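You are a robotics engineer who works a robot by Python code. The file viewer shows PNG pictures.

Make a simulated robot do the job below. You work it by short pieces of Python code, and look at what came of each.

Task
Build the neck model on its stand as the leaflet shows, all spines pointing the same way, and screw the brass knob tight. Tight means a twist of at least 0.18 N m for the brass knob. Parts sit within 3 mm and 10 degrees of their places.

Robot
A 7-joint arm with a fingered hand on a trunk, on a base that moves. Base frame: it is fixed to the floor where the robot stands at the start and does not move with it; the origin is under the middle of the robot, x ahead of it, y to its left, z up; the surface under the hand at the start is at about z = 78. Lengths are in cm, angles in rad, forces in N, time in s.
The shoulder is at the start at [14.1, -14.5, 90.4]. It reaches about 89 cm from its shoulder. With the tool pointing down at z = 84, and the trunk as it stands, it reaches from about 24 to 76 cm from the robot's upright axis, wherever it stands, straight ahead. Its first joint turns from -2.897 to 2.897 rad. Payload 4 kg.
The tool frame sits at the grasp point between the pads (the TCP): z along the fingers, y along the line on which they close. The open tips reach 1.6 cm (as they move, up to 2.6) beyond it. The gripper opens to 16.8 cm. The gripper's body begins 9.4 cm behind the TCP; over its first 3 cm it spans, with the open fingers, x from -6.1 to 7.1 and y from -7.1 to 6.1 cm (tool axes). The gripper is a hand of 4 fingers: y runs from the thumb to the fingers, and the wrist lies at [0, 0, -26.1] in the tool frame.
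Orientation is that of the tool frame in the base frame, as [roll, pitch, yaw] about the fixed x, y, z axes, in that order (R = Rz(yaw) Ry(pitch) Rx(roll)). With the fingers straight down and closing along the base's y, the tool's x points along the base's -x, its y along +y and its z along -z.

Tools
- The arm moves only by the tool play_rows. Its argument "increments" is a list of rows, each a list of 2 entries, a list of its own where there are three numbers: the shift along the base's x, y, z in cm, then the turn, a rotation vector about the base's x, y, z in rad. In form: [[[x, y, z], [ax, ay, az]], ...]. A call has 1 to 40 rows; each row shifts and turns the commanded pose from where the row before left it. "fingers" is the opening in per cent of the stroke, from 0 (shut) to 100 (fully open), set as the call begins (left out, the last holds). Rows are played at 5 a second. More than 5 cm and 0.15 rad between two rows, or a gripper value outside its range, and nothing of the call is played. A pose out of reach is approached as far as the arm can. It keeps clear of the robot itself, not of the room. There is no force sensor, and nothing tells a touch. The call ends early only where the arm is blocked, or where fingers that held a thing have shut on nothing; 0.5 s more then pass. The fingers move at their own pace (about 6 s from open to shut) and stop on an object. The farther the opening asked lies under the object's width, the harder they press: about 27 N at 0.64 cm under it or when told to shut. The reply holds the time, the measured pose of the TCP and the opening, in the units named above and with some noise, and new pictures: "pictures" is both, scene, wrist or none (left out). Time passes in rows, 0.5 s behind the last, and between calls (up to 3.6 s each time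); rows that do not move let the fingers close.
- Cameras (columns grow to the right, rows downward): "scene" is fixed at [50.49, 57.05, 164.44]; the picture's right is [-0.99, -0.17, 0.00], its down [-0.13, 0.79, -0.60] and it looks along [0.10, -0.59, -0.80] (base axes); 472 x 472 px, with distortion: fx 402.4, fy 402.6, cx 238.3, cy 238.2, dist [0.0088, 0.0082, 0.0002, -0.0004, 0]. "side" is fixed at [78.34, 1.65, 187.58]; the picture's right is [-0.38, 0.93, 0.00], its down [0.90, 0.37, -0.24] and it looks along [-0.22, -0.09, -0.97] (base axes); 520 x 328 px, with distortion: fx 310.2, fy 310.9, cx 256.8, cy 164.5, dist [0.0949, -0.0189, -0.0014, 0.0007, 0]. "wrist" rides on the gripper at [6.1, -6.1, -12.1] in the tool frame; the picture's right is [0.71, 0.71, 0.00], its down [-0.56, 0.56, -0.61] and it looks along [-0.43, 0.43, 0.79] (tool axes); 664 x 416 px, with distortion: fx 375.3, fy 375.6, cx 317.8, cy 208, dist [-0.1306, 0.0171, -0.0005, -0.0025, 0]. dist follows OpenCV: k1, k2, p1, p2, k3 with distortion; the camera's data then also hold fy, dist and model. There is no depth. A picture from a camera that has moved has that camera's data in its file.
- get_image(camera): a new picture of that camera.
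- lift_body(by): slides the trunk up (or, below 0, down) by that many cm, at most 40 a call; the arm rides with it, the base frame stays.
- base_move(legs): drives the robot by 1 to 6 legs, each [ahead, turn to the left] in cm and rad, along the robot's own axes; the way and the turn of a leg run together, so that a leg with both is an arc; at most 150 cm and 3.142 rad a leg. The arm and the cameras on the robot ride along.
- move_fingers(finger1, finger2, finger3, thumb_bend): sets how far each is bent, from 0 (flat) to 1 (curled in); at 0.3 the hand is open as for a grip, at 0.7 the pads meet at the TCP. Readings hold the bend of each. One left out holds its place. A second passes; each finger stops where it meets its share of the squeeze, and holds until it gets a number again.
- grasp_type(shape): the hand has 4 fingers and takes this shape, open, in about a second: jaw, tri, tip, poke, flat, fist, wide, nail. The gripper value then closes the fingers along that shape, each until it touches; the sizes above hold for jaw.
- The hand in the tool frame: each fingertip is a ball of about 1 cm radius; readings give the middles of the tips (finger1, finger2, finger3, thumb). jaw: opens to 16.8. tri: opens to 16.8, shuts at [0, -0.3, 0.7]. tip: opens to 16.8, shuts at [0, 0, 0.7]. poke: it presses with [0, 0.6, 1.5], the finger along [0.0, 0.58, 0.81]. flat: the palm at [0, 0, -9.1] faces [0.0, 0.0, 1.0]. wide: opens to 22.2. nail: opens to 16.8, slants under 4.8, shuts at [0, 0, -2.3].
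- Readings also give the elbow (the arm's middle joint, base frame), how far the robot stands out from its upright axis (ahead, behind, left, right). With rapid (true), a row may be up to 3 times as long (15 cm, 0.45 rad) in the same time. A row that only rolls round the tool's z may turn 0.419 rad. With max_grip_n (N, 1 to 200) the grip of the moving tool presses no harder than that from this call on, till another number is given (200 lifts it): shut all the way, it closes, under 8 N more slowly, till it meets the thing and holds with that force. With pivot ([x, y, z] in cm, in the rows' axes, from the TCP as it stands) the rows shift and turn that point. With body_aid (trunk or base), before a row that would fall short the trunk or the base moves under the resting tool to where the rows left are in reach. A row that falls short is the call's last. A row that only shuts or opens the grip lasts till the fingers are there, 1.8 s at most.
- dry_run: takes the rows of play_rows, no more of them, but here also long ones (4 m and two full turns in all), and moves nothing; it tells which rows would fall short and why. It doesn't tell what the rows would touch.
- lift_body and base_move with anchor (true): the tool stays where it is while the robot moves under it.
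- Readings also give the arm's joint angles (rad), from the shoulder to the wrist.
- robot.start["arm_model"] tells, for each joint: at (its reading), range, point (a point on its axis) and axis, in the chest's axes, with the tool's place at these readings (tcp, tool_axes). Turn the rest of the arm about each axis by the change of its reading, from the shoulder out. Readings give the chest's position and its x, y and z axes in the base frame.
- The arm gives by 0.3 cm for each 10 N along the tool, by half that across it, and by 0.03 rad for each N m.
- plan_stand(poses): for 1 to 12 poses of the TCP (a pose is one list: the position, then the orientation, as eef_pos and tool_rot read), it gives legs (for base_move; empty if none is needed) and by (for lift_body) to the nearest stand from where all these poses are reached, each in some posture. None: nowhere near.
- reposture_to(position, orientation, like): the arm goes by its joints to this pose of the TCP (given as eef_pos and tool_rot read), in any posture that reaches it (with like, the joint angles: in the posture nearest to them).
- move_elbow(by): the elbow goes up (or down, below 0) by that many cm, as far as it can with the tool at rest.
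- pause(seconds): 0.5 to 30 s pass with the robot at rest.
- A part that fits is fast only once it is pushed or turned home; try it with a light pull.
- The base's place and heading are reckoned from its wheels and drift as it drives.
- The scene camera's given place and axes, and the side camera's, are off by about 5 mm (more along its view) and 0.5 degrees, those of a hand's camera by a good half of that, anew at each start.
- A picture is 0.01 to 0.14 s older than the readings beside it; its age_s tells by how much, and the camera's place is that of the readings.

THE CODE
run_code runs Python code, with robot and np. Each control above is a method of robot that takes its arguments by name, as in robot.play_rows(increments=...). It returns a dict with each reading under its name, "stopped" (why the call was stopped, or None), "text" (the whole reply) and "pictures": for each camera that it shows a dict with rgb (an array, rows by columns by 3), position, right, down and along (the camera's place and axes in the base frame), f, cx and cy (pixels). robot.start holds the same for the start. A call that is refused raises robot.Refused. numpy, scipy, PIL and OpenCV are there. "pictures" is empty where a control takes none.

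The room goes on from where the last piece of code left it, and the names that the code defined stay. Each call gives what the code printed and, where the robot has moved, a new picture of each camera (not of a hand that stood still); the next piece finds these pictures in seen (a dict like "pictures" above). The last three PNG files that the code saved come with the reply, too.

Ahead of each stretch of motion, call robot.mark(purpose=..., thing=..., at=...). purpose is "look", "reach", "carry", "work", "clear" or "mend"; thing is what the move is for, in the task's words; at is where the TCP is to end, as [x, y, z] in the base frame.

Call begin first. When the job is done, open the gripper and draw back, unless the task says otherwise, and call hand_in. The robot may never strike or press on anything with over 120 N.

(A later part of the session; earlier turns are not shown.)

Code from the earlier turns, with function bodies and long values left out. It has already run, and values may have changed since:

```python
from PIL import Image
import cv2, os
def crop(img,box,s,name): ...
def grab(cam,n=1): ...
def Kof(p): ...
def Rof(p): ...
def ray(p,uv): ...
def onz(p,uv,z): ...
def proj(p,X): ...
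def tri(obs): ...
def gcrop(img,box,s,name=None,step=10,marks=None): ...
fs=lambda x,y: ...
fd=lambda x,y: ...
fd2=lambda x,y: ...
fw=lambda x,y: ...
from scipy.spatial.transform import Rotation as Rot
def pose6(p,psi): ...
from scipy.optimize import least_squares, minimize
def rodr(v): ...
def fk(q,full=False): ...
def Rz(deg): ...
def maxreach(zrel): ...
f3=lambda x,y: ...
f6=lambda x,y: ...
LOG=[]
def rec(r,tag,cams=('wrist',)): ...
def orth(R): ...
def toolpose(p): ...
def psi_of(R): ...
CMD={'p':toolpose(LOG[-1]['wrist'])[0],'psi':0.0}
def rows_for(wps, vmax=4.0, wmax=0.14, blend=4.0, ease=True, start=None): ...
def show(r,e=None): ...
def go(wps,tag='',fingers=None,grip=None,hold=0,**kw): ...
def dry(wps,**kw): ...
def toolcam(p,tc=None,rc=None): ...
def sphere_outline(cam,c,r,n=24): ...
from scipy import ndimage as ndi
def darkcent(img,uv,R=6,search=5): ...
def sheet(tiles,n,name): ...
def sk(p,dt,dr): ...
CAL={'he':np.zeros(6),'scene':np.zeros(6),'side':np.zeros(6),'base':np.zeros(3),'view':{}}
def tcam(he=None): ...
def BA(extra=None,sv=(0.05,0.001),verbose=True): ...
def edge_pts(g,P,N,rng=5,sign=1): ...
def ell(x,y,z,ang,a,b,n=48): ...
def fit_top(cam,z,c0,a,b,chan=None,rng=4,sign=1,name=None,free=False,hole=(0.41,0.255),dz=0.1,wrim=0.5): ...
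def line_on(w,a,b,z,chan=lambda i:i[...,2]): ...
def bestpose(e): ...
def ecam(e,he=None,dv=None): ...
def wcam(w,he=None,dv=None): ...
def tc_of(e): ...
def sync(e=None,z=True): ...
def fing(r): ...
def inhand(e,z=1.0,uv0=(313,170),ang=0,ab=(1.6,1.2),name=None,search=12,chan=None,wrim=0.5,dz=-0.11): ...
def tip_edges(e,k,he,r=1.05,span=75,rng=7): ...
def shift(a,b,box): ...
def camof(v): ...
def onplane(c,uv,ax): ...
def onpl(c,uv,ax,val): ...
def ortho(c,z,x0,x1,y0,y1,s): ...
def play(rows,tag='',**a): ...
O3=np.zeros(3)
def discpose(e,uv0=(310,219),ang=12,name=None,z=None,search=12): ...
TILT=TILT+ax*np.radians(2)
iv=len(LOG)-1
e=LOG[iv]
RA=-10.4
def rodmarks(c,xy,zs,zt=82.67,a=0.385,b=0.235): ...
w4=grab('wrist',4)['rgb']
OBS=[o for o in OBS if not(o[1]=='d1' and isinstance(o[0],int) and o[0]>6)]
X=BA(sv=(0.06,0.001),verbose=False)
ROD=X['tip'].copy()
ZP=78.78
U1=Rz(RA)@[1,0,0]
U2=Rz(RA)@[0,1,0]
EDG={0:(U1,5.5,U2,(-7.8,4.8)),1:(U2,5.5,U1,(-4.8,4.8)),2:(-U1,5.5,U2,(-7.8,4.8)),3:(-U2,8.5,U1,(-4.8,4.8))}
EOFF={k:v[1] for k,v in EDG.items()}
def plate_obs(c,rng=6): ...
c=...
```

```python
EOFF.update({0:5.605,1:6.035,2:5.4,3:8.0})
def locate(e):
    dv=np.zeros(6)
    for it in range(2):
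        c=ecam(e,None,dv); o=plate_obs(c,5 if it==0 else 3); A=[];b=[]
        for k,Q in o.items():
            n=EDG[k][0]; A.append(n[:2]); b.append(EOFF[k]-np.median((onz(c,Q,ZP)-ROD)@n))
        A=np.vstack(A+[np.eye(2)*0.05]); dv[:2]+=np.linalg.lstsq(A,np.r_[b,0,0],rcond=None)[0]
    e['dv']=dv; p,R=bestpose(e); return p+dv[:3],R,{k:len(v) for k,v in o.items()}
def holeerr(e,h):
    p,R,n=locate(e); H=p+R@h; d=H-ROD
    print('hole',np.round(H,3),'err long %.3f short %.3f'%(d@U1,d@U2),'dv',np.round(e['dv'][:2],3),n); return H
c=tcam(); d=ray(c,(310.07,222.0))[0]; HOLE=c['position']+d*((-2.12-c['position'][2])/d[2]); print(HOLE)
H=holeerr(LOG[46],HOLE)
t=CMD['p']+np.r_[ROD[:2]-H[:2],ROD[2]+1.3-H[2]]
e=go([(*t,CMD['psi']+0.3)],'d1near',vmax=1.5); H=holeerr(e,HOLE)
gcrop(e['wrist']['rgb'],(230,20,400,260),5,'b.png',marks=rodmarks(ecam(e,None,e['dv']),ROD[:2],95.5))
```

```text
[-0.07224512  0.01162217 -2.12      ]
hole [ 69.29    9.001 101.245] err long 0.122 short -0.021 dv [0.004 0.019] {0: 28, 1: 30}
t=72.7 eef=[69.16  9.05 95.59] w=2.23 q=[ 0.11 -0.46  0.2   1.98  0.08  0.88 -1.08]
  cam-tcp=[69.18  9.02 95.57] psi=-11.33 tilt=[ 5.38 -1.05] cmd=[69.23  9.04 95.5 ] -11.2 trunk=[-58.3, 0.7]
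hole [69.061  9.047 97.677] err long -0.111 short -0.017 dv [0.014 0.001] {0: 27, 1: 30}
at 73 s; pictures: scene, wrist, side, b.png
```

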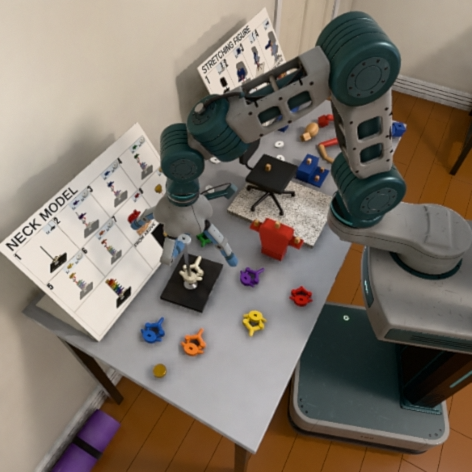

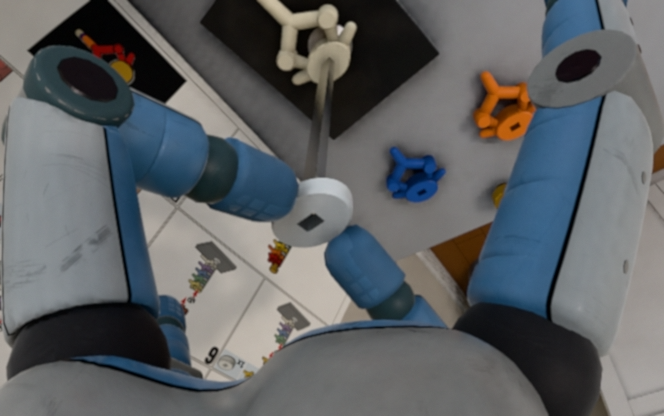

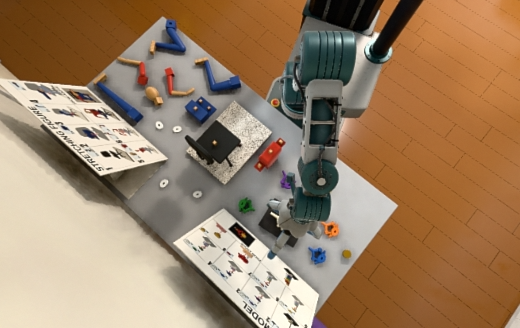

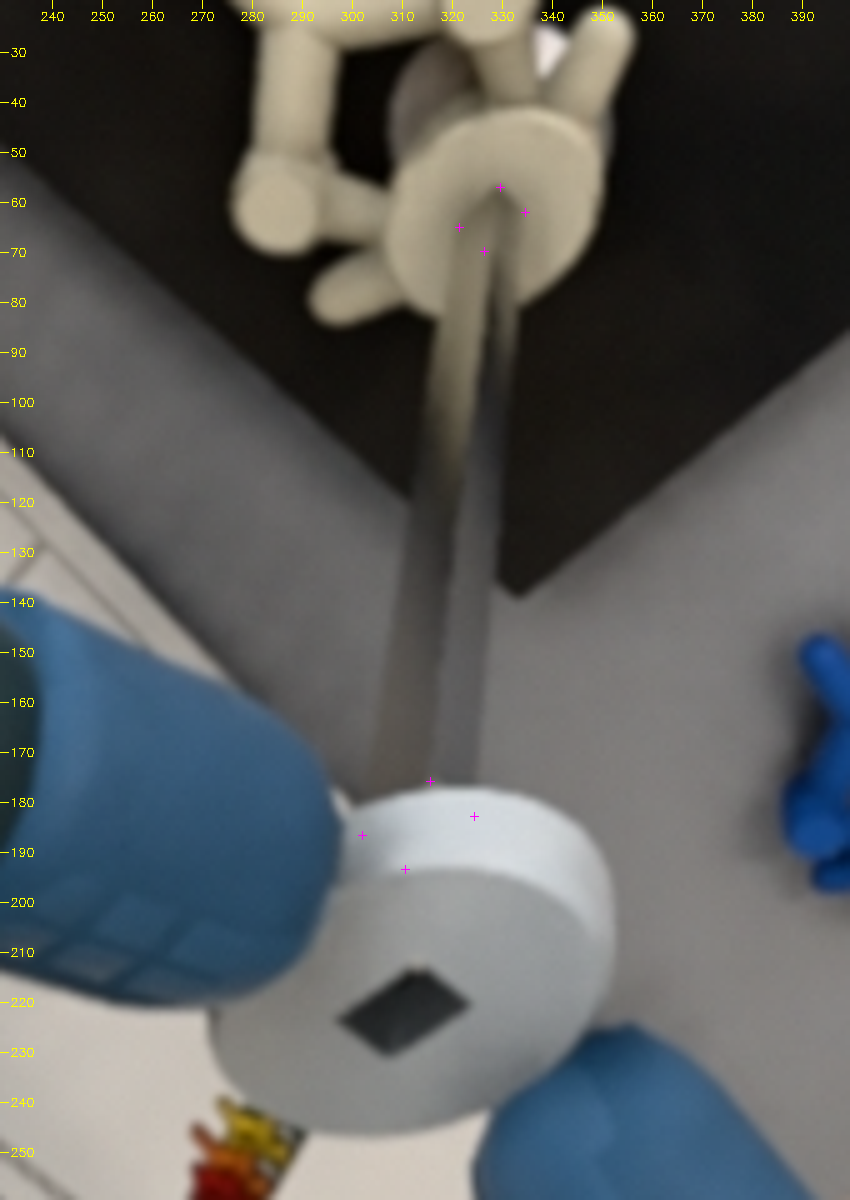

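```python
def look_ins(e,name='b.png',box=(255,150,365,260),s=8):
    c=ecam(e,None,e['dv']); gcrop(e['wrist']['rgb'],box,s,name,marks=np.vstack([rodmarks(c,ROD[:2],95.48)[:4],proj(c,ROD)]))
d=ROD-H
e=play([([d[0],d[1],-0.25],O3)]+[([0,0,-0.27],O3)]*4,'d1stud'); fing(e['r']); H=holeerr(e,HOLE); look_ins(e)
```

```text
t=73.9 eef=[69.32  9.09 94.32] w=2.14 q=[ 0.11 -0.46  0.23  1.99  0.07  0.84 -1.08]
  cam-tcp=[69.33  9.02 94.25] psi=-11.38 tilt=[ 5.41 -1.01] cmd=[69.35  9.04 94.17] -11.2 trunk=[-58.3, 0.7]
t=73.9 nail w 2.14 [0.16, 0.74, 0.15, 0.5] [[11.05, 0.04, -0.29], [-0.02, 1.86, -2.49], [-11.14, 0.07, -0.28], [-0.03, -2.02, -2.39]] z 94.32 None
hole [69.146  9.025 96.396] err long -0.024 short -0.024 dv [-0.034 -0.073] {0: 27, 1: 30}
at 74 s; pictures: scene, wrist, side, b.png
```

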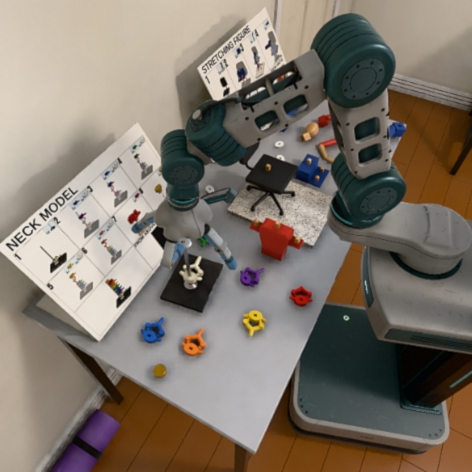

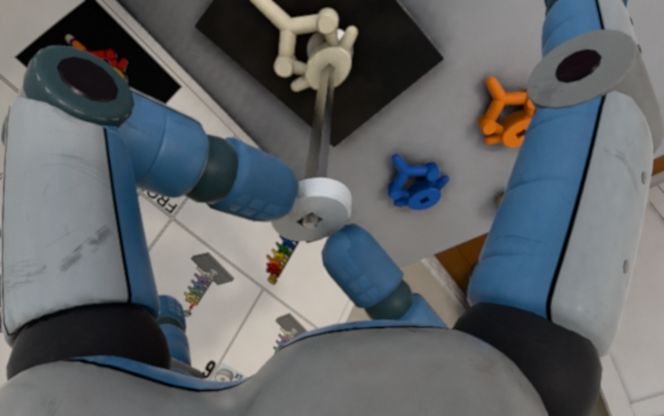

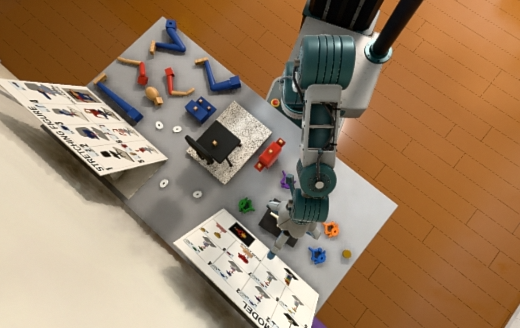

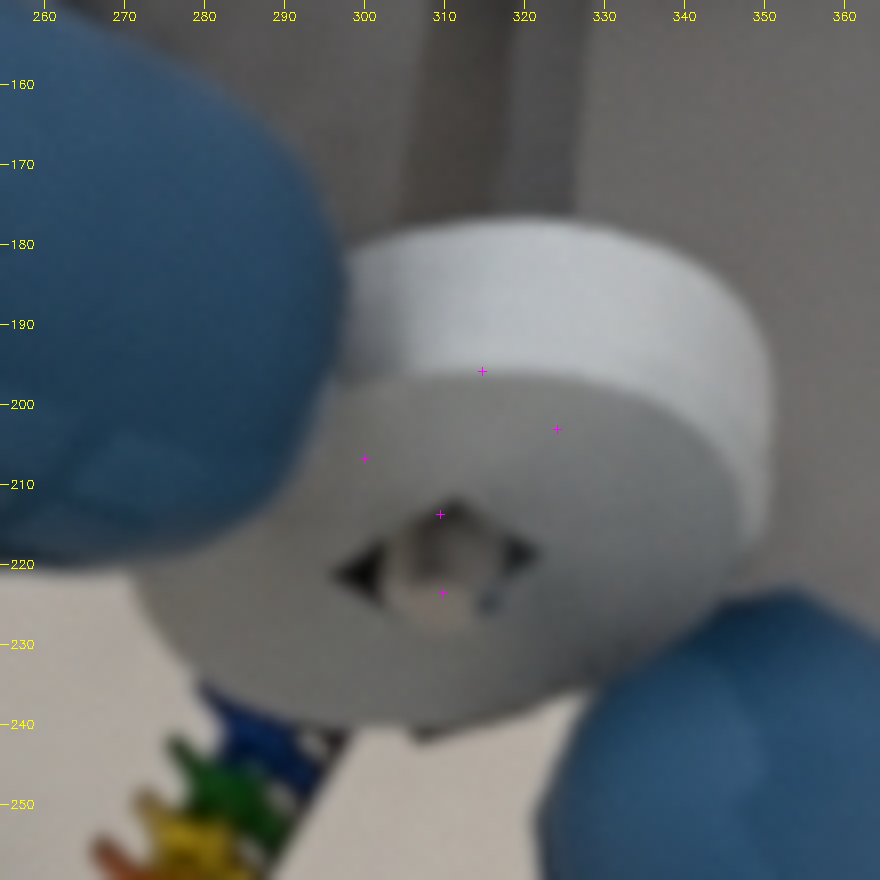

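```python
e=play([([0.01,0.005,-0.2],O3)]*4,'d1sh'); fing(e['r']); H=holeerr(e,HOLE); look_ins(e)
```

```text
t=75.0 eef=[69.34  9.   93.53] w=2.09 q=[ 0.11 -0.46  0.24  2.    0.07  0.81 -1.08]
  cam-tcp=[69.25  8.86 93.45] psi=-11.36 tilt=[ 5.42 -1.02] cmd=[69.39  9.06 93.37] -11.2 trunk=[-58.3, 0.7]
t=75.0 nail w 2.09 [0.16, 0.74, 0.15, 0.5] [[11.05, 0.04, -0.29], [-0.02, 1.86, -2.49], [-11.14, 0.07, -0.28], [-0.03, -2.02, -2.39]] z 93.53 None
hole [69.124  9.026 95.601] err long -0.046 short -0.027 dv [-0.054  0.044] {0: 27, 1: 30, 3: 4}
at 75 s; pictures: scene, wrist, side, b.png
```

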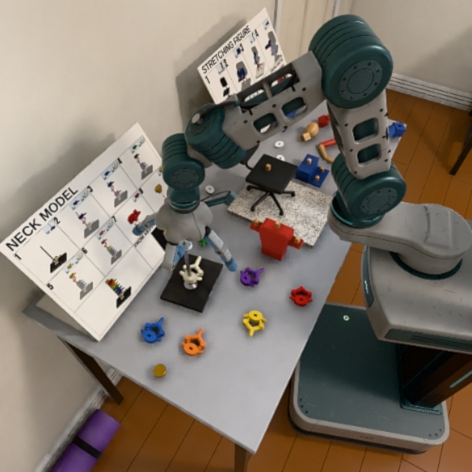

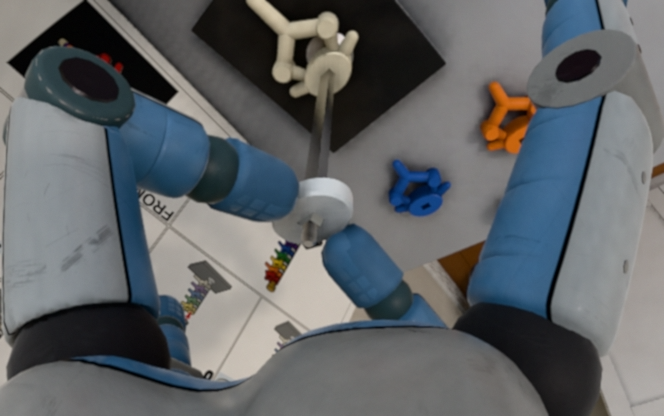

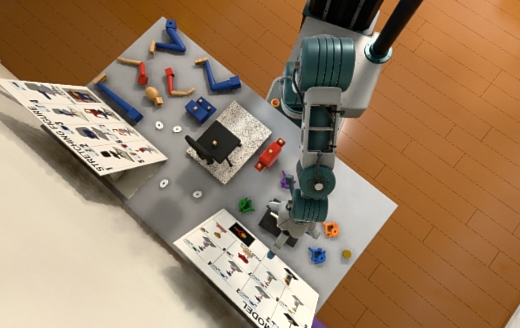

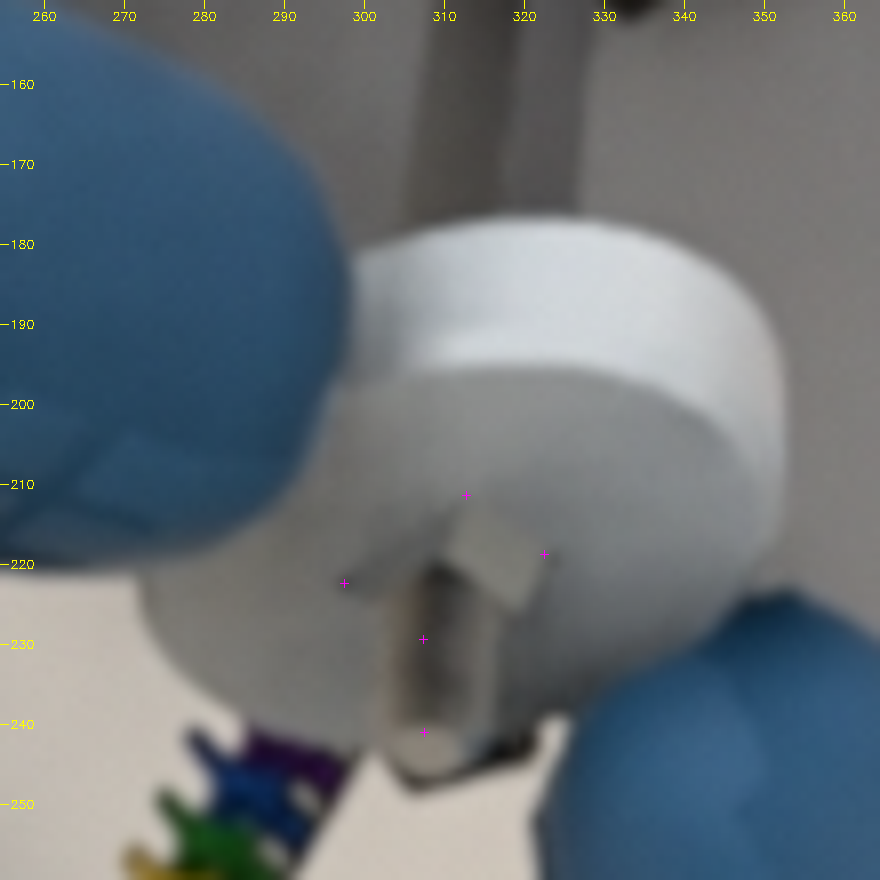

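```python
e=go([(CMD['p'][0]+0.08,CMD['p'][1]+0.02,89.2,CMD['psi'])],'d1slide',vmax=1.0); fing(e['r']); H=holeerr(e,HOLE)
Image.fromarray(e['wrist']['rgb']).save('a.png')
robot.mark(purpose='clear',thing='first white disc',at=[69.4,9.05,100])
e=go([(*CMD['p'],CMD['psi'])],'d1rel',fingers=27,grip=10); fing(e['r'])
```

```text
t=76.5 eef=[69.32  9.04 89.38] w=2.18 q=[ 0.11 -0.46  0.34  2.04  0.06  0.68 -1.06]
  cam-tcp=[69.23  9.15 89.41] psi=-11.46 tilt=[ 5.47 -0.86] cmd=[69.47  9.08 89.2 ] -11.2 trunk=[-58.3, 0.7]
t=76.5 nail w 2.18 [0.16, 0.74, 0.15, 0.5] [[11.05, 0.04, -0.29], [-0.02, 1.86, -2.49], [-11.14, 0.07, -0.28], [-0.03, -2.02, -2.39]] z 89.38 None
hole [69.119  9.053 91.497] err long -0.055 short -0.001 dv [-0.049 -0.044] {0: 27, 1: 30, 3: 8}
t=77.8 eef=[69.19  9.24 89.4 ] w=4.55 q=[ 0.11 -0.46  0.34  2.04  0.06  0.68 -1.07]
  cam-tcp=[69.34  9.13 89.31] psi=-11.32 tilt=[ 5.46 -1.04] cmd=[69.47  9.08 89.2 ] -11.2 trunk=[-58.3, 0.7]
t=77.8 nail w 4.55 [0.05, 0.65, 0.06, 0.45] [[12.28, 0.05, -1.17], [-0.03, 3.23, -2.33], [-12.37, -0.02, -1.18], [0.01, -3.18, -2.3]] z 89.4 None
at 78 s; pictures: scene, wrist, side, a.png
```

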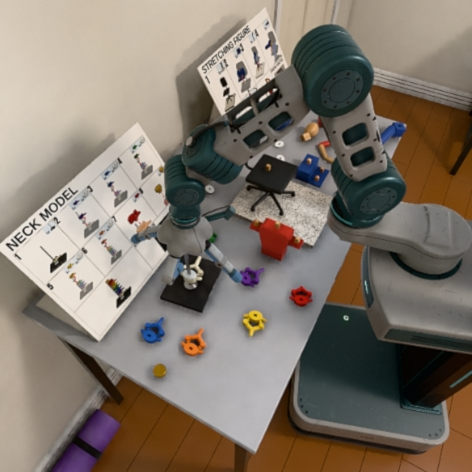

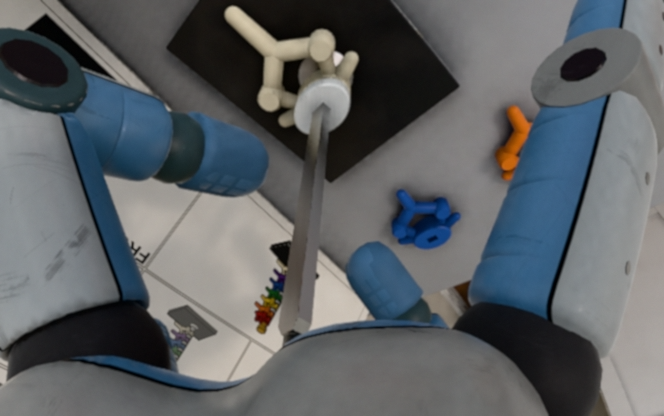

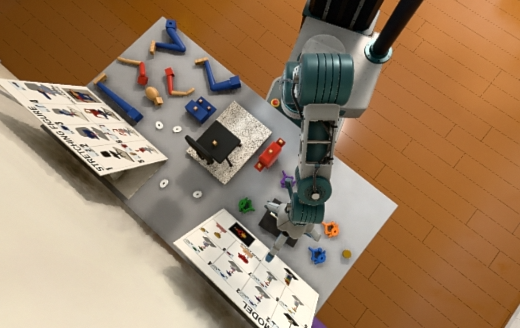

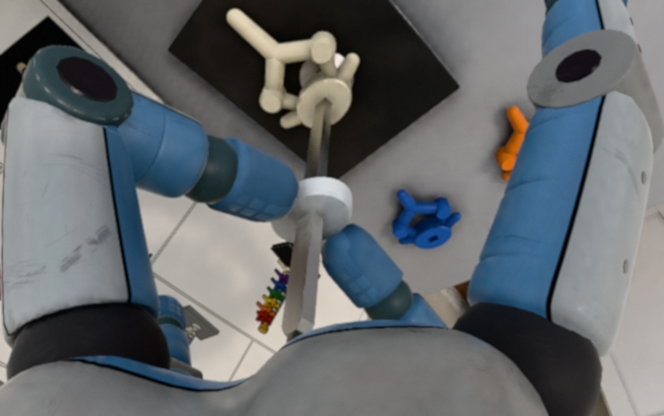

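```python
e=LOG[-1]; locate(e); c=ecam(e,None,e['dv'])
gcrop(e['wrist']['rgb'],(215,0,375,150),7,'a.png',marks=proj(c,ell(*ROD[:2],82.64+0.8-0.11,RA,1.6,1.2,24)))
br=lambda im,g=1.6:np.clip(im*g,0,255).astype(np.uint8)
t1=gcrop(br(e['wrist']['rgb']),(385,180,470,260),7)
t2=gcrop(br(LOG[3]['wrist']['rgb']),(260,0,345,80),7)
t3=gcrop(br(LOG[0]['wrist']['rgb']),(380,125,465,205),7)
t4=gcrop(br(LOG[4]['wrist']['rgb'],1.1),(0,35,85,115),7)
sheet([t1,t2,t3,t4],2,'b.png')
sheet([ortho(camof(3),79.28,51,61,-1,9,60),ortho(camof(2),79.28,51,61,-1,9,60),ortho(camof(46),79.28,60,70,18,28,60),ortho(camof(8),82.64,64,74,2,12,60)],2,'c.png')
```

```text
at 78 s; pictures: a.png, b.png, c.png
```

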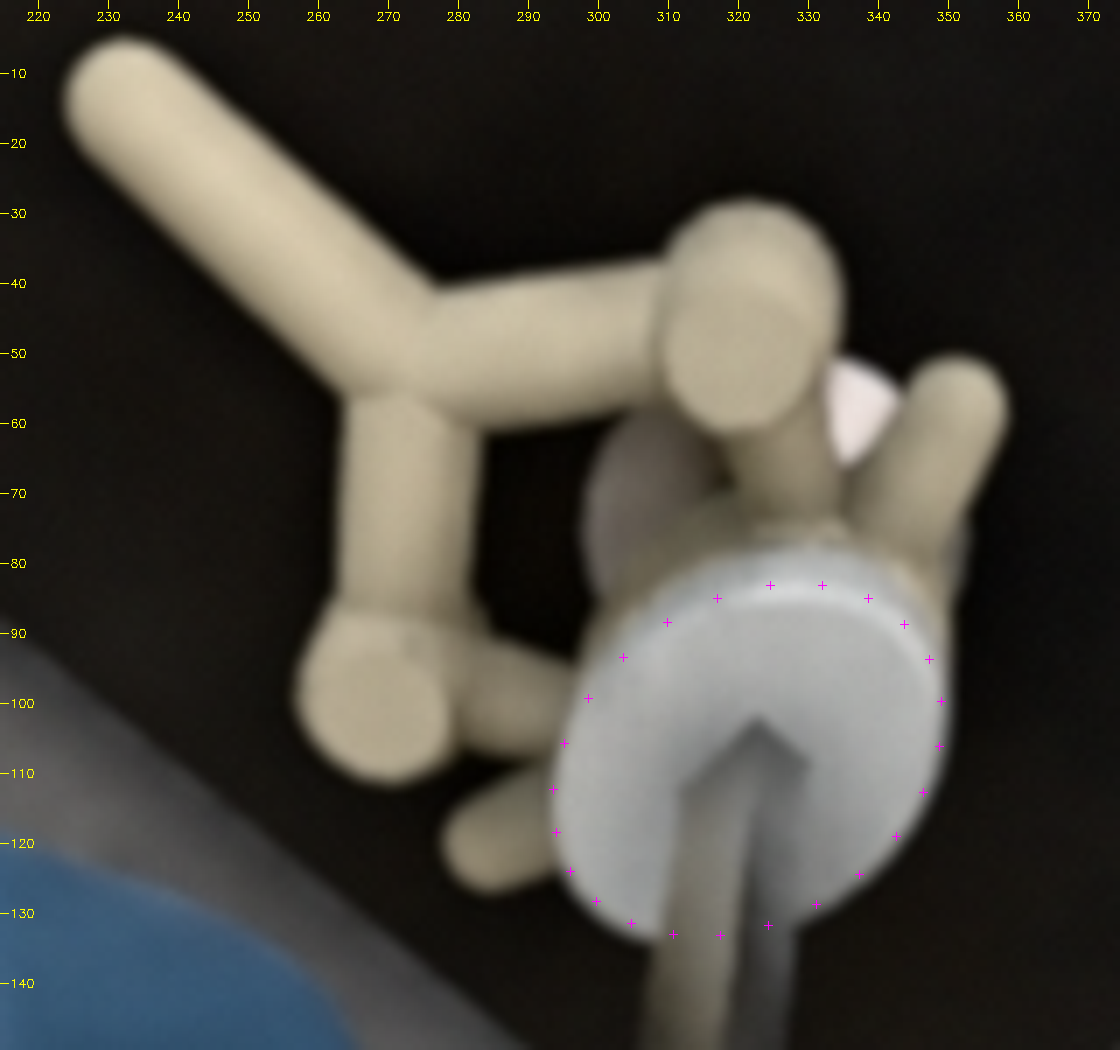

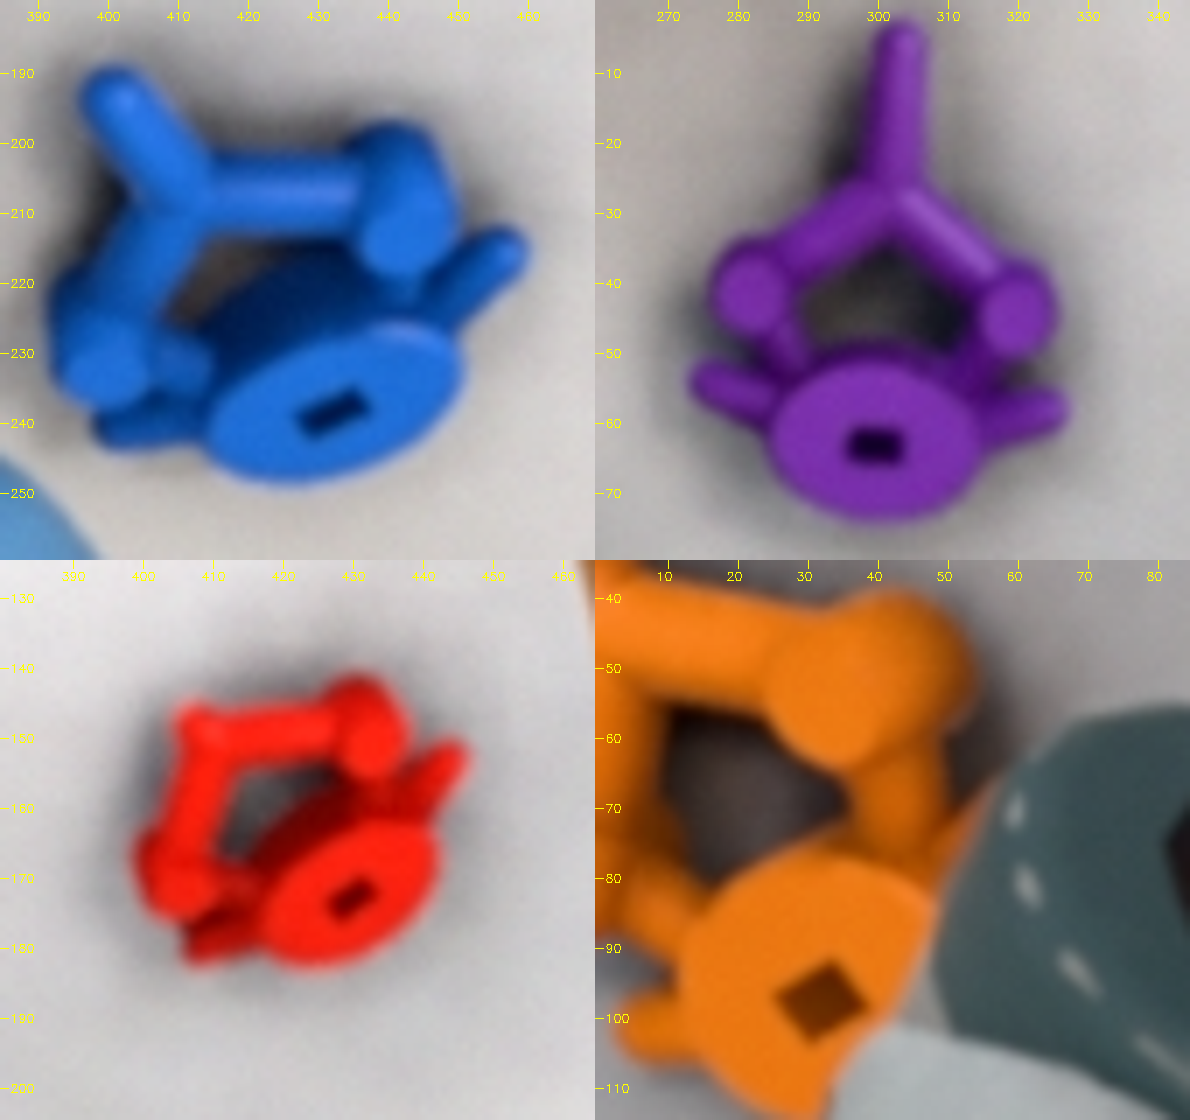

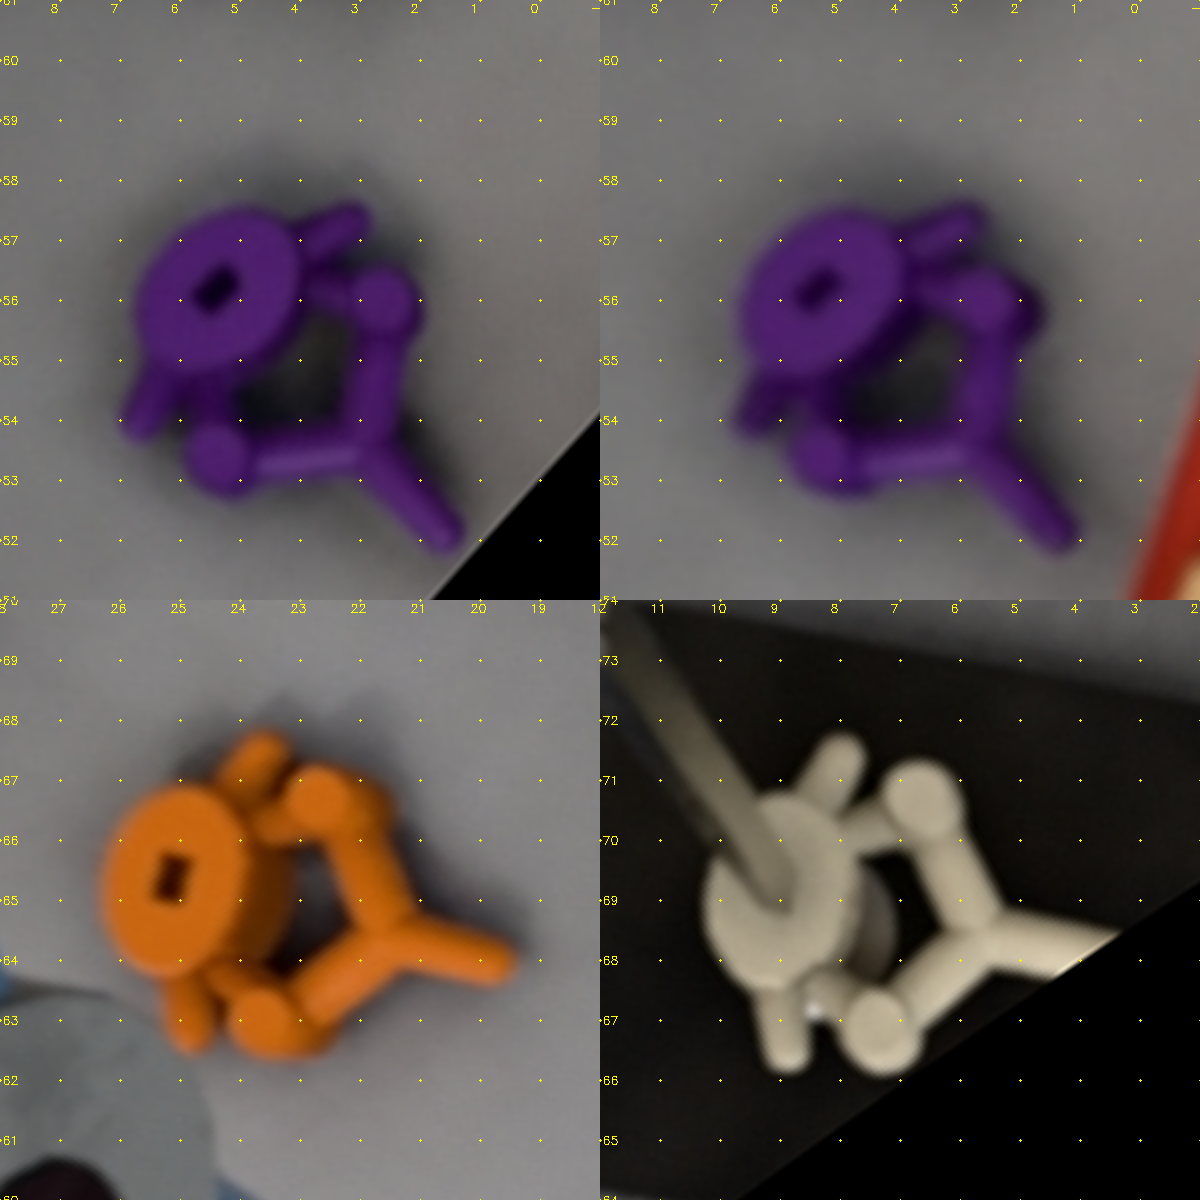

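```python
for nm,obs in {'peg':[(0,fw(582,320)),('scene',fs(738,118)),('side',fd(553,105))],'pegL':[(0,fw(378,335)),('scene',fs(632,110)),('side',fd(499,180))],
  'topcornerL':[(0,fw(487,385)),('scene',fs(668,112)),('side',fd(535,170))],'tabL':[(0,fw(370,365)),('scene',fs(600,137)),('side',fd(499,207))],
  'chairR':[('scene',(257,119)),('side',fd2(583,460))]}.items():
    print(nm,tri([(camof(v),uv) for v,uv in obs]))
gcrop(LOG[2]['wrist']['rgb'],(295,0,455,135),7,'a.png')
gcrop(LOG[1]['wrist']['rgb'],(225,65,365,185),8,'b.png')
Image.fromarray(ortho(camof('side'),86,40,64,-12,12,40)).save('c.png')
```

```text
peg (array([50.09947536, -4.62279679, 89.71724756]), [array([-0.5,  0.2]), array([0.3, 0. ]), array([0. , 0.1])])
pegL (array([55.41103556, -6.36980077, 86.99745368]), [array([-0.1,  0.7]), array([0. , 0.3]), array([-0.2, -0.2])])
topcornerL (array([53.79527022, -4.50591077, 88.82954882]), [array([-3.1,  2.4]), array([-1.3,  1.9]), array([-0.3, -1.9])])
tabL (array([56.92949719, -5.59979809, 85.82274624]), [array([ 0.8, -0.9]), array([-0.2, -0.5]), array([0.2, 0.2])])
chairR (array([ 58.59106691, -27.85889632, 101.46463269]), [array([ 0.4, -0.2]), array([-0. ,  0.4])])
at 78 s; pictures: a.png, b.png, c.png
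```

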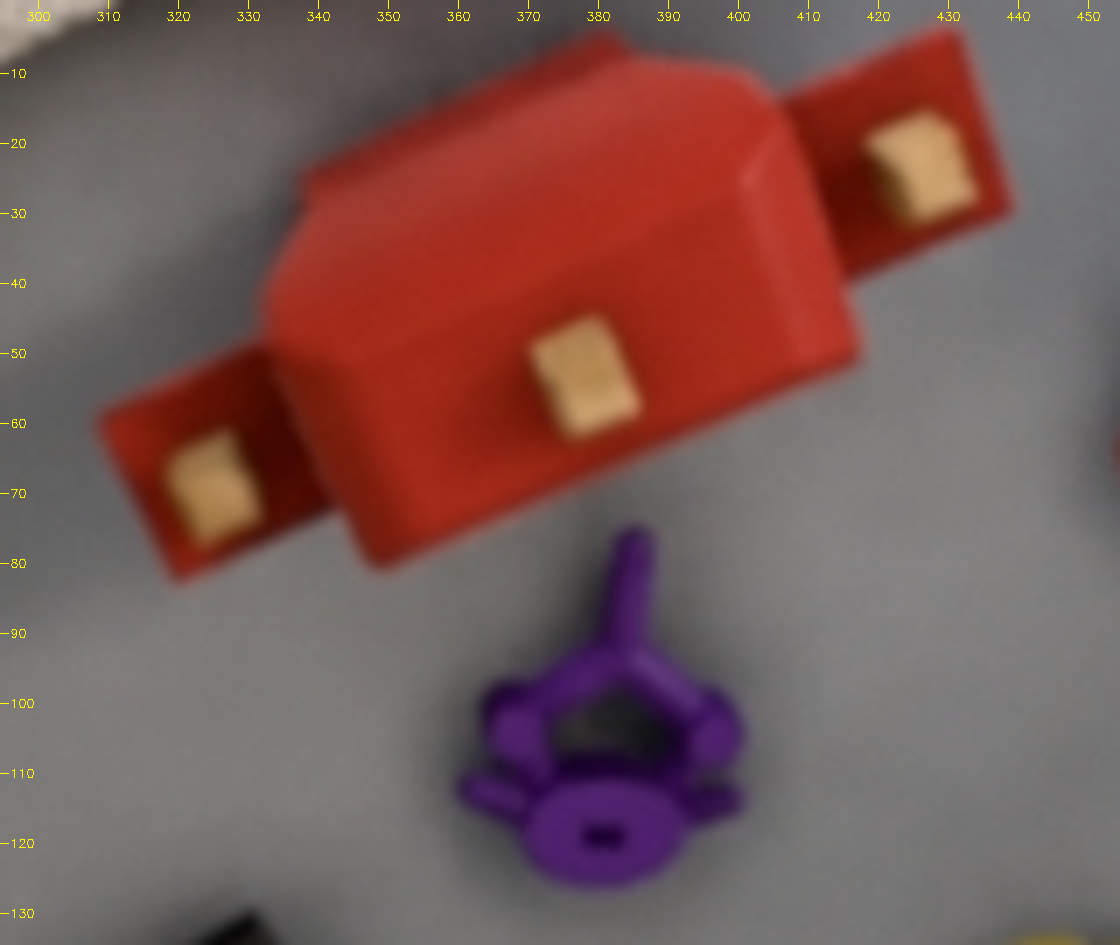

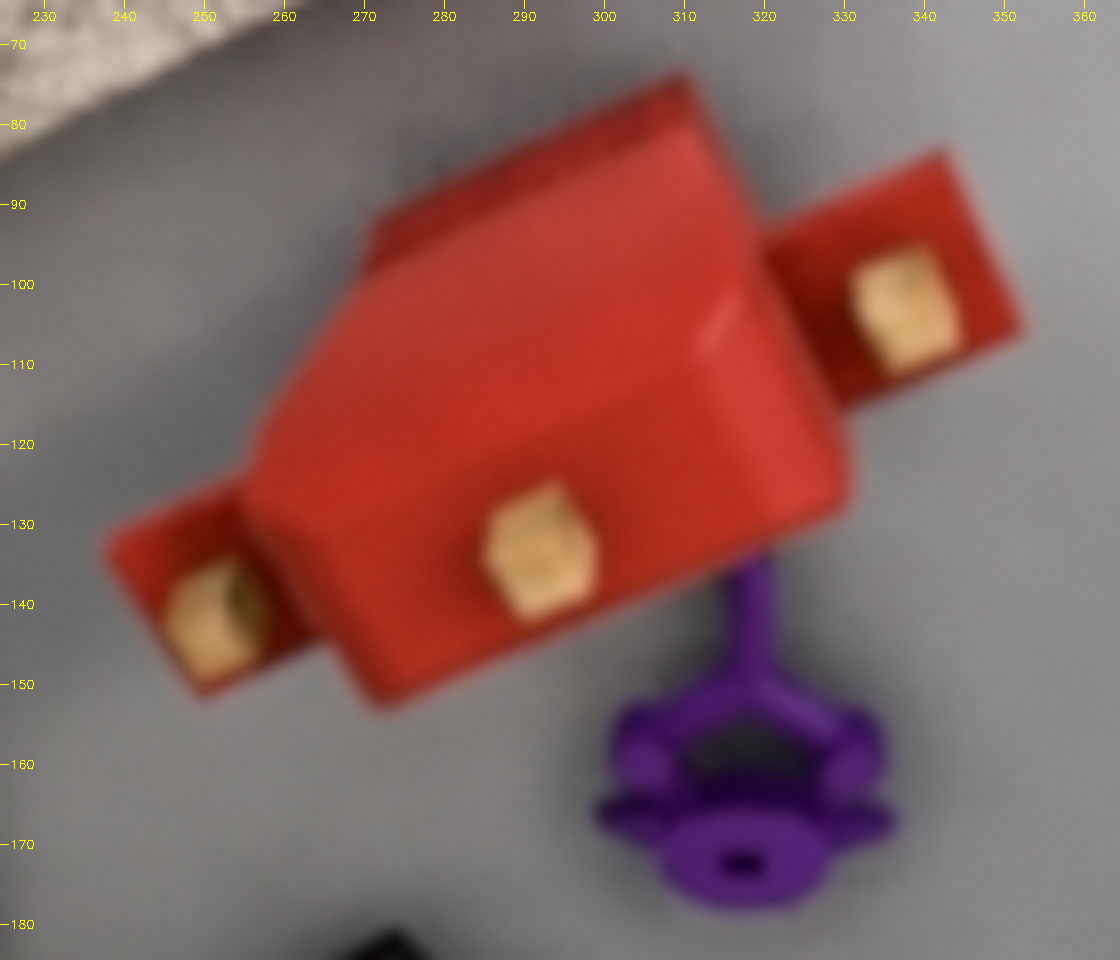

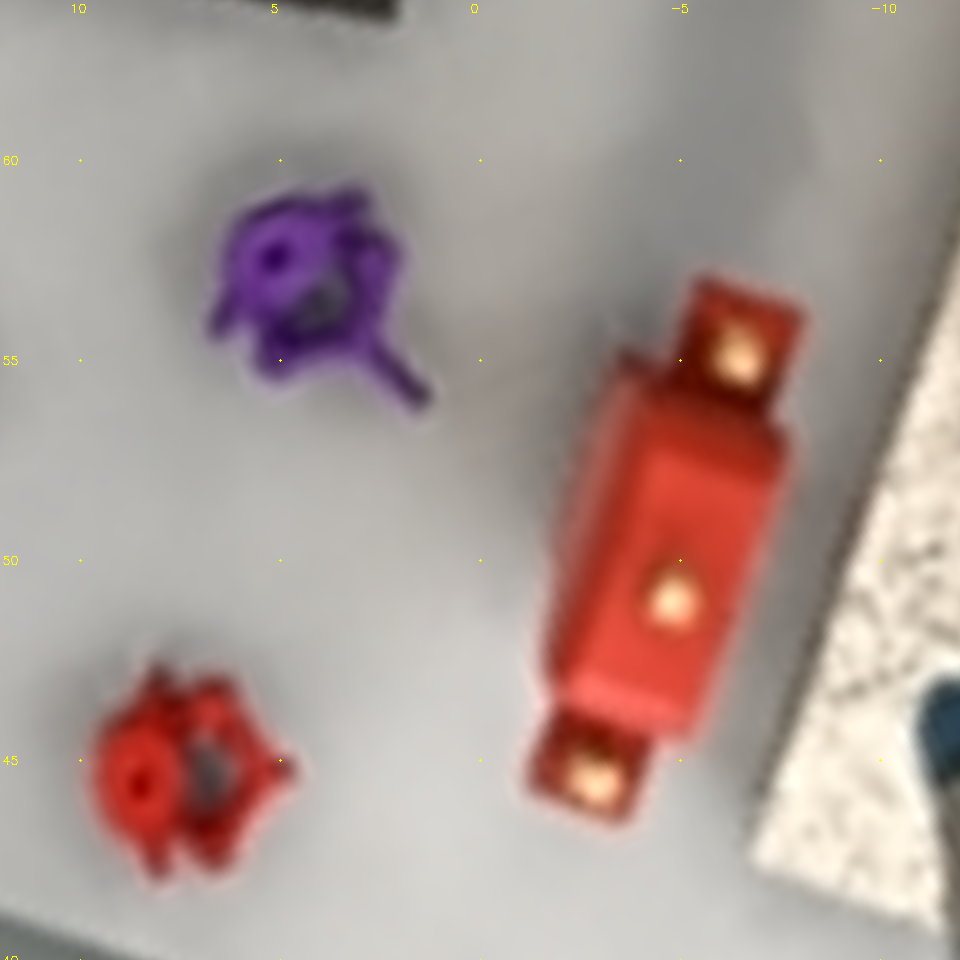

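```python
def go(wps,tag='',fingers=None,grip=None,hold=0,rot=None,span=(0.0,1.0),pivot=None,**kw):
    rows=rows_for(wps,**kw)
    if rot is not None:   # extra turn, given in the base axes at the start, spread over part of the rows
        n=len(rows); i0,i1=int(span[0]*n),max(int(np.ceil(span[1]*n)),int(span[0]*n)+1); yaw=0
        for i,(t,w) in enumerate(rows):
            if i0<=i<i1:
                Rr=rodr(w)@rodr(Rz(np.degrees(yaw))@np.array(rot)/(i1-i0)); rows[i]=[t,[float(x) for x in Rot.from_matrix(Rr).as_rotvec()]]
            yaw+=w[2]
    rows=rows+[[[0,0,0],[0,0,0]]]*hold
    assert len(rows)<=40,len(rows)
    a={'increments':rows,'pictures':'wrist'}
    if fingers is not None: a['fingers']=fingers
    if grip is not None: a['max_grip_n']=grip
    r=robot.play_rows(**a)
    CMD['p']=np.array(wps[-1][:3],float); CMD['psi']=float(wps[-1][3])
    e=rec(r,tag); e['cmd']=np.r_[CMD['p'],CMD['psi']]; show(r,e)
    if r['stopped']: raise RuntimeError('stopped')
    return e
def sync(e=None,z=True):
    e=e or LOG[-1]; p,R=bestpose(e); CMD['p']=np.r_[p[:2],p[2] if z else CMD['p'][2]]; CMD['psi']+=(psi_of(R)-CMD['psi']+180)%360-180
def level_rot(e=None):
    R=bestpose(e or LOG[-1])[1]; a=np.cross(R[:,2],[0,0,-1.]); return a/np.linalg.norm(a)*np.arcsin(np.linalg.norm(a))
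def gtcp(h,phi,y0=-1.15): return (np.r_[h[:2],0]+Rz(phi)@[0,y0,0])[:2]
g=gtcp(X['purple'],-47,-1.1); print(g,level_rot(),Rz(-23.6)@TILT)
sync(); p=CMD['p']
robot.mark(purpose='reach',thing='purple vertebra',at=[g[0],g[1],79.8])
e=go([(p[0]-0.3,p[1],99,CMD['psi']),(57,5.5,100,-80)],'toP',rot=-Rz(-23.6)@TILT,span=(0.3,0.9),wmax=0.135,blend=2)
r=robot.grasp_type(shape='wide'); fing(r); e=rec(r,'wide'); sync()
e=go([(g[0],g[1]+0.6,93.5,-92)],'Pabove',fingers=25,vmax=1.0,hold=3); fing(e['r'])
```

```text
[55.38434072  4.63829219] [0.01887956 0.0942055  0.        ] [-0.01850808 -0.0941544   0.        ]
t=80.8 eef=[ 57.18   5.5  100.05] w=4.55 q=[ 0.01 -0.24 -0.28  2.33 -0.    1.09  0.06]
  cam-tcp=[57.16  5.44 99.97] psi=-79.66 tilt=[0.14 0.15] cmd=[ 57.    5.5 100. ] -80.0 trunk=[-58.3, 0.7]
t=81.7 wide w 22.13 [0.07, 0.11, 0.07, 0.07] [[12.2, -0.11, -1.09], [-0.05, 11.79, -0.8], [-12.16, 0.02, -1.26], [0.02, -11.93, -0.9]] z 100.04 None
t=84.6 eef=[55.35  5.3  93.41] w=5.59 q=[-0.04 -0.19 -0.22  2.53 -0.    0.83  0.26]
  cam-tcp=[55.21  5.44 93.53] psi=-91.92 tilt=[0.2  0.07] cmd=[55.38  5.24 93.5 ] -92.0 trunk=[-58.3, 0.7]
t=84.6 wide w 5.59 [0.58, 0.58, 0.58, 0.57] [[3.6, 0.07, 0.46], [0.02, 3.51, 0.56], [-3.55, -0.06, 0.58], [-0.02, -3.52, 0.66]] z 93.41 None
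at 85 s; pictures: scene, wrist, side
```

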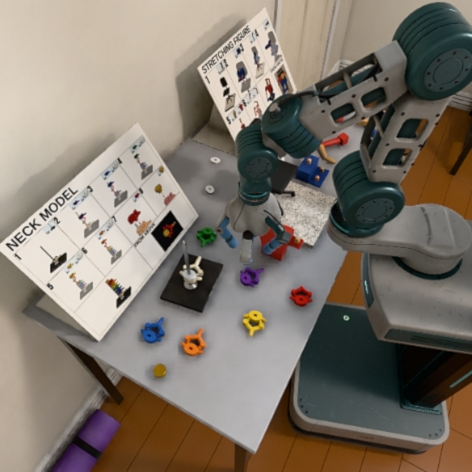

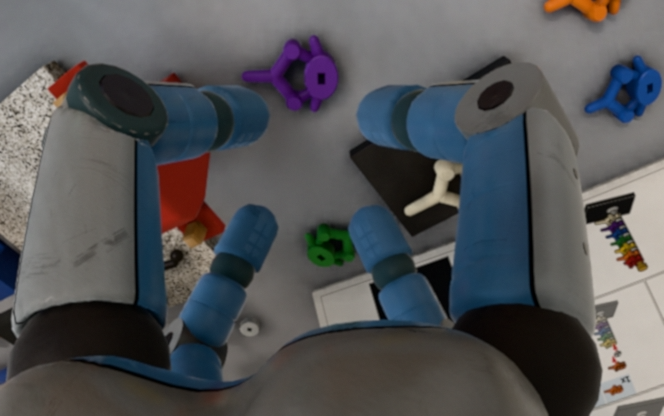

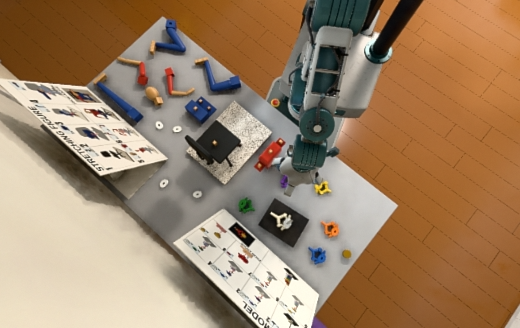

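```python
HUE={'purple':(128,150),'blue':(102,116),'green':(50,75),'yellow':(20,32),'orange':(7,18),'red':(174,186)}
SAT={'purple':110,'blue':175,'green':110,'yellow':140,'orange':150,'red':150}
def cmask(rgb,k):
    hsv=cv2.cvtColor(cv2.GaussianBlur(rgb,(0,0),0.8),cv2.COLOR_RGB2HSV).astype(int); h=hsv[...,0]; a,b=HUE[k]
    return (((h>=a)&(h<=b))|((h+180>=a)&(h+180<=b)))&(hsv[...,1]>SAT[k])&(hsv[...,2]>18)
SH=np.array([1.9,-1.95,0.65,-3.7,0.45,2.3,-0.65,0.35,0.37,-0.75,-0.75,-0.1])
SPL={'purple':5.4,'blue':5.0,'green':5.0,'yellow':5.0,'orange':5.0,'red':3.9}
def seg(P,a,b):
    a=np.array(a,float);d=np.array(b,float)-a; t=np.clip((P-a)@d/(d@d),0,1); return np.linalg.norm(P-a-t[...,None]*d,axis=-1)
def vsdf(P,L,s):
    P=P.copy(); P[...,0]=np.abs(P[...,0]); x,y,z=P[...,0],P[...,1],P[...,2]
    f=np.sqrt((x/1.6)**2+(y/1.2)**2)+1e-9; d2=(f-1)*f/np.sqrt((x/2.56)**2+(y/1.44)**2+1e-9); dz=np.abs(z+0.75)-0.75
    body=np.hypot(np.maximum(d2+.15,0),np.maximum(dz+.15,0))+np.minimum(np.maximum(d2,dz)+.15,0)-.15
    dp=np.hypot(x-s[0],y-s[1])-s[2]+0.15*((z+0.75)/0.75)**2; pil=np.hypot(np.maximum(dp,0),np.maximum(dz,0))+np.minimum(np.maximum(dp,dz),0)
    return np.min([body,pil,seg(P,(s[0],s[1],-.75),(0,s[3],-.75))-s[4],seg(P,(1.2,s[11],-.75),(s[5],s[6],s[10]))-s[7],seg(P,(0,s[3],-.75),(0,-L,s[9]))-s[8],seg(P,(1.0,-.6,-.75),(s[0],s[1],-.75))-.42],0)
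def vfit(c,k,x0,shape=False,full=False,name=None):
    # x0=(x,y,ztop,phi) of the slot's top centre; base frame
    rgb=c['rgb']; m=cmask(rgb,k); lab,n=ndi.label(m); uv=proj(c,np.array(x0[:3])+Rz(x0[3])@[0,-1.5,-.5]); sc=375/np.linalg.norm(np.array(x0[:3])-c['position'])
    yy,xx=np.mgrid[:m.shape[0],:m.shape[1]]; m=m&(np.hypot(xx-uv[0],yy-uv[1])<5.2*sc); m=ndi.binary_opening(ndi.binary_fill_holes(m),iterations=2)
    cs,_=cv2.findContours(m.astype(np.uint8),cv2.RETR_EXTERNAL,cv2.CHAIN_APPROX_NONE); P=np.vstack([q[::2,0] for q in cs if len(q)>25]).astype(float)
    ms=ndi.gaussian_filter(m.astype(float),2); gy,gx=np.gradient(ms); N=-np.c_[gx[P[:,1].astype(int),P[:,0].astype(int)],gy[P[:,1].astype(int),P[:,0].astype(int)]]; N/=np.linalg.norm(N,axis=1)[:,None]+1e-9
    img=rgb.astype(float); col=img[m].mean(0); col-=col.mean(); col/=np.linalg.norm(col)
    Q,st=edge_pts(img@col,P,N,2.5,1)
    O=np.clip(np.round(Q+4*N).astype(int),0,[m.shape[1]-1,m.shape[0]-1]); oc=img[O[:,1],O[:,0]]
    ok=((oc[:,2]-oc[:,0])/(oc.sum(1)+10)<0.12)&(Q[:,1]>3)&(Q[:,0]>3)&(Q[:,0]<m.shape[1]-4); Q=Q[ok]; d=ray(c,Q); o=c['position']
    zs=np.linspace(-1.75,0.25,41)
    def Rm(y): return rodr([y[4],y[5],0])@Rz(y[3])
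    def res(y):
        R=Rm(y); ol=(o-y[:3])@R; dl=d@R; t=(zs[None,:]-ol[2])/dl[:,2:3]; Pl=ol+t[...,None]*dl[:,None,:]
        r=vsdf(Pl,y[6],y[7:] if shape else SH).min(1)
        return np.r_[r,(y[2]-x0[2])*(0.3 if full else 30),y[4:6]*(0.3 if full else 30),(y[6]-SPL[k])*0.05,(y[7:]-SH)*0.3 if shape else []]
    y=np.r_[x0,0,0,SPL[k],SH if shape else []]
    for fs_ in(0.2,0.03): s=least_squares(res,y,loss='soft_l1' if fs_>0.1 else 'cauchy',f_scale=fs_,x_scale=np.r_[1,1,1,20,np.ones(len(y)-4)]); y=s.x
    if name: gcrop(rgb,(uv[0]-5*sc,max(0,uv[1]-4*sc),uv[0]+5*sc,uv[1]+4*sc),int(100/sc)+1,name,step=20,marks=np.vstack([Q[np.abs(s.fun[:len(Q)])<0.06][::3],proj(c,np.array([[sx*.41,sy*.255,0] for sx in(1,-1) for sy in(1,-1)])@Rm(y).T+y[:3])]))
    print(k,'xyz',np.round(y[:3],3),'phi %.1f'%y[3],'tilt',np.round(np.degrees(y[4:6]),1),'L %.2f'%y[6],'n',len(Q),'med %.3f'%np.median(np.abs(s.fun[:len(Q)])))
    return y
e=LOG[-1]
y=vfit(ecam(e),'purple',(*X['purple'],-47),shape=True,name='a.png'); print(np.round(y[7:],2))
ys=[y[7:]]
for v,k,ph in[(3,'purple',-47),(46,'orange',-12),(46,'blue',-22),(3,'yellow',175),(0,'red',10),(2,'green',170)]:
    ys.append(vfit(camof(v),k,(*X[k],ph),shape=True)[7:]); print(np.round(ys[-1],2))
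sync(); dry([(g[0],g[1]+0.3,86,-92),(g[0],g[1],79.7,-92)])
```

```text
purple xyz [56.052  5.217 79.264] phi -46.7 tilt [-0.  0.] L 5.32 n 131 med 0.013
[ 1.89 -1.97  0.63 -3.41  0.45  2.44 -0.5   0.34  0.41 -0.76 -0.83  0.01]
purple xyz [56.151  5.365 79.264] phi -46.7 tilt [-0. -0.] L 5.24 n 88 med 0.010
[ 1.8  -1.9   0.68 -3.41  0.49  2.42 -0.49  0.34  0.4  -0.77 -0.74  0.02]
orange xyz [65.356 25.149 79.251] phi -14.9 tilt [-0. -0.] L 5.03 n 95 med 0.010
[ 1.88 -1.95  0.64 -3.42  0.48  2.36 -0.53  0.4   0.41 -0.74 -0.74  0.04]
blue xyz [75.181 23.654 79.303] phi -18.1 tilt [-0.  0.] L 4.76 n 78 med 0.012
[ 1.85 -1.84  0.64 -3.36  0.45  2.35 -0.43  0.34  0.38 -0.81 -0.75  0.13]
yellow xyz [52.433 14.959 79.284] phi 175.1 tilt [-0. -0.] L 4.41 n 70 med 0.010
[ 1.84 -1.93  0.67 -3.38  0.44  2.39 -0.47  0.36  0.41 -0.74 -0.79  0.08]
red xyz [42.158  8.997 79.266] phi 0.6 tilt [-0.  0.] L 3.79 n 64 med 0.008
[ 1.85 -1.88  0.65 -3.35  0.48  2.34 -0.47  0.37  0.35 -0.71 -0.76  0.08]
green xyz [68.452 -7.579 79.286] phi 174.2 tilt [-0.  0.] L 4.99 n 59 med 0.019
[ 1.76 -1.88  0.69 -3.46  0.42  2.33 -0.48  0.38  0.36 -0.77 -0.89  0.02]
every row is in reach
fingertips at the last pose, as now bent (base frame): [[55.6, 8.1, 79.3], [59.0, 4.5, 79.3], [55.3, 1.1, 79.2], [52.0, 4.7, 79.2]]
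at 85 s; pictures: scene, wrist, side, a.png
```

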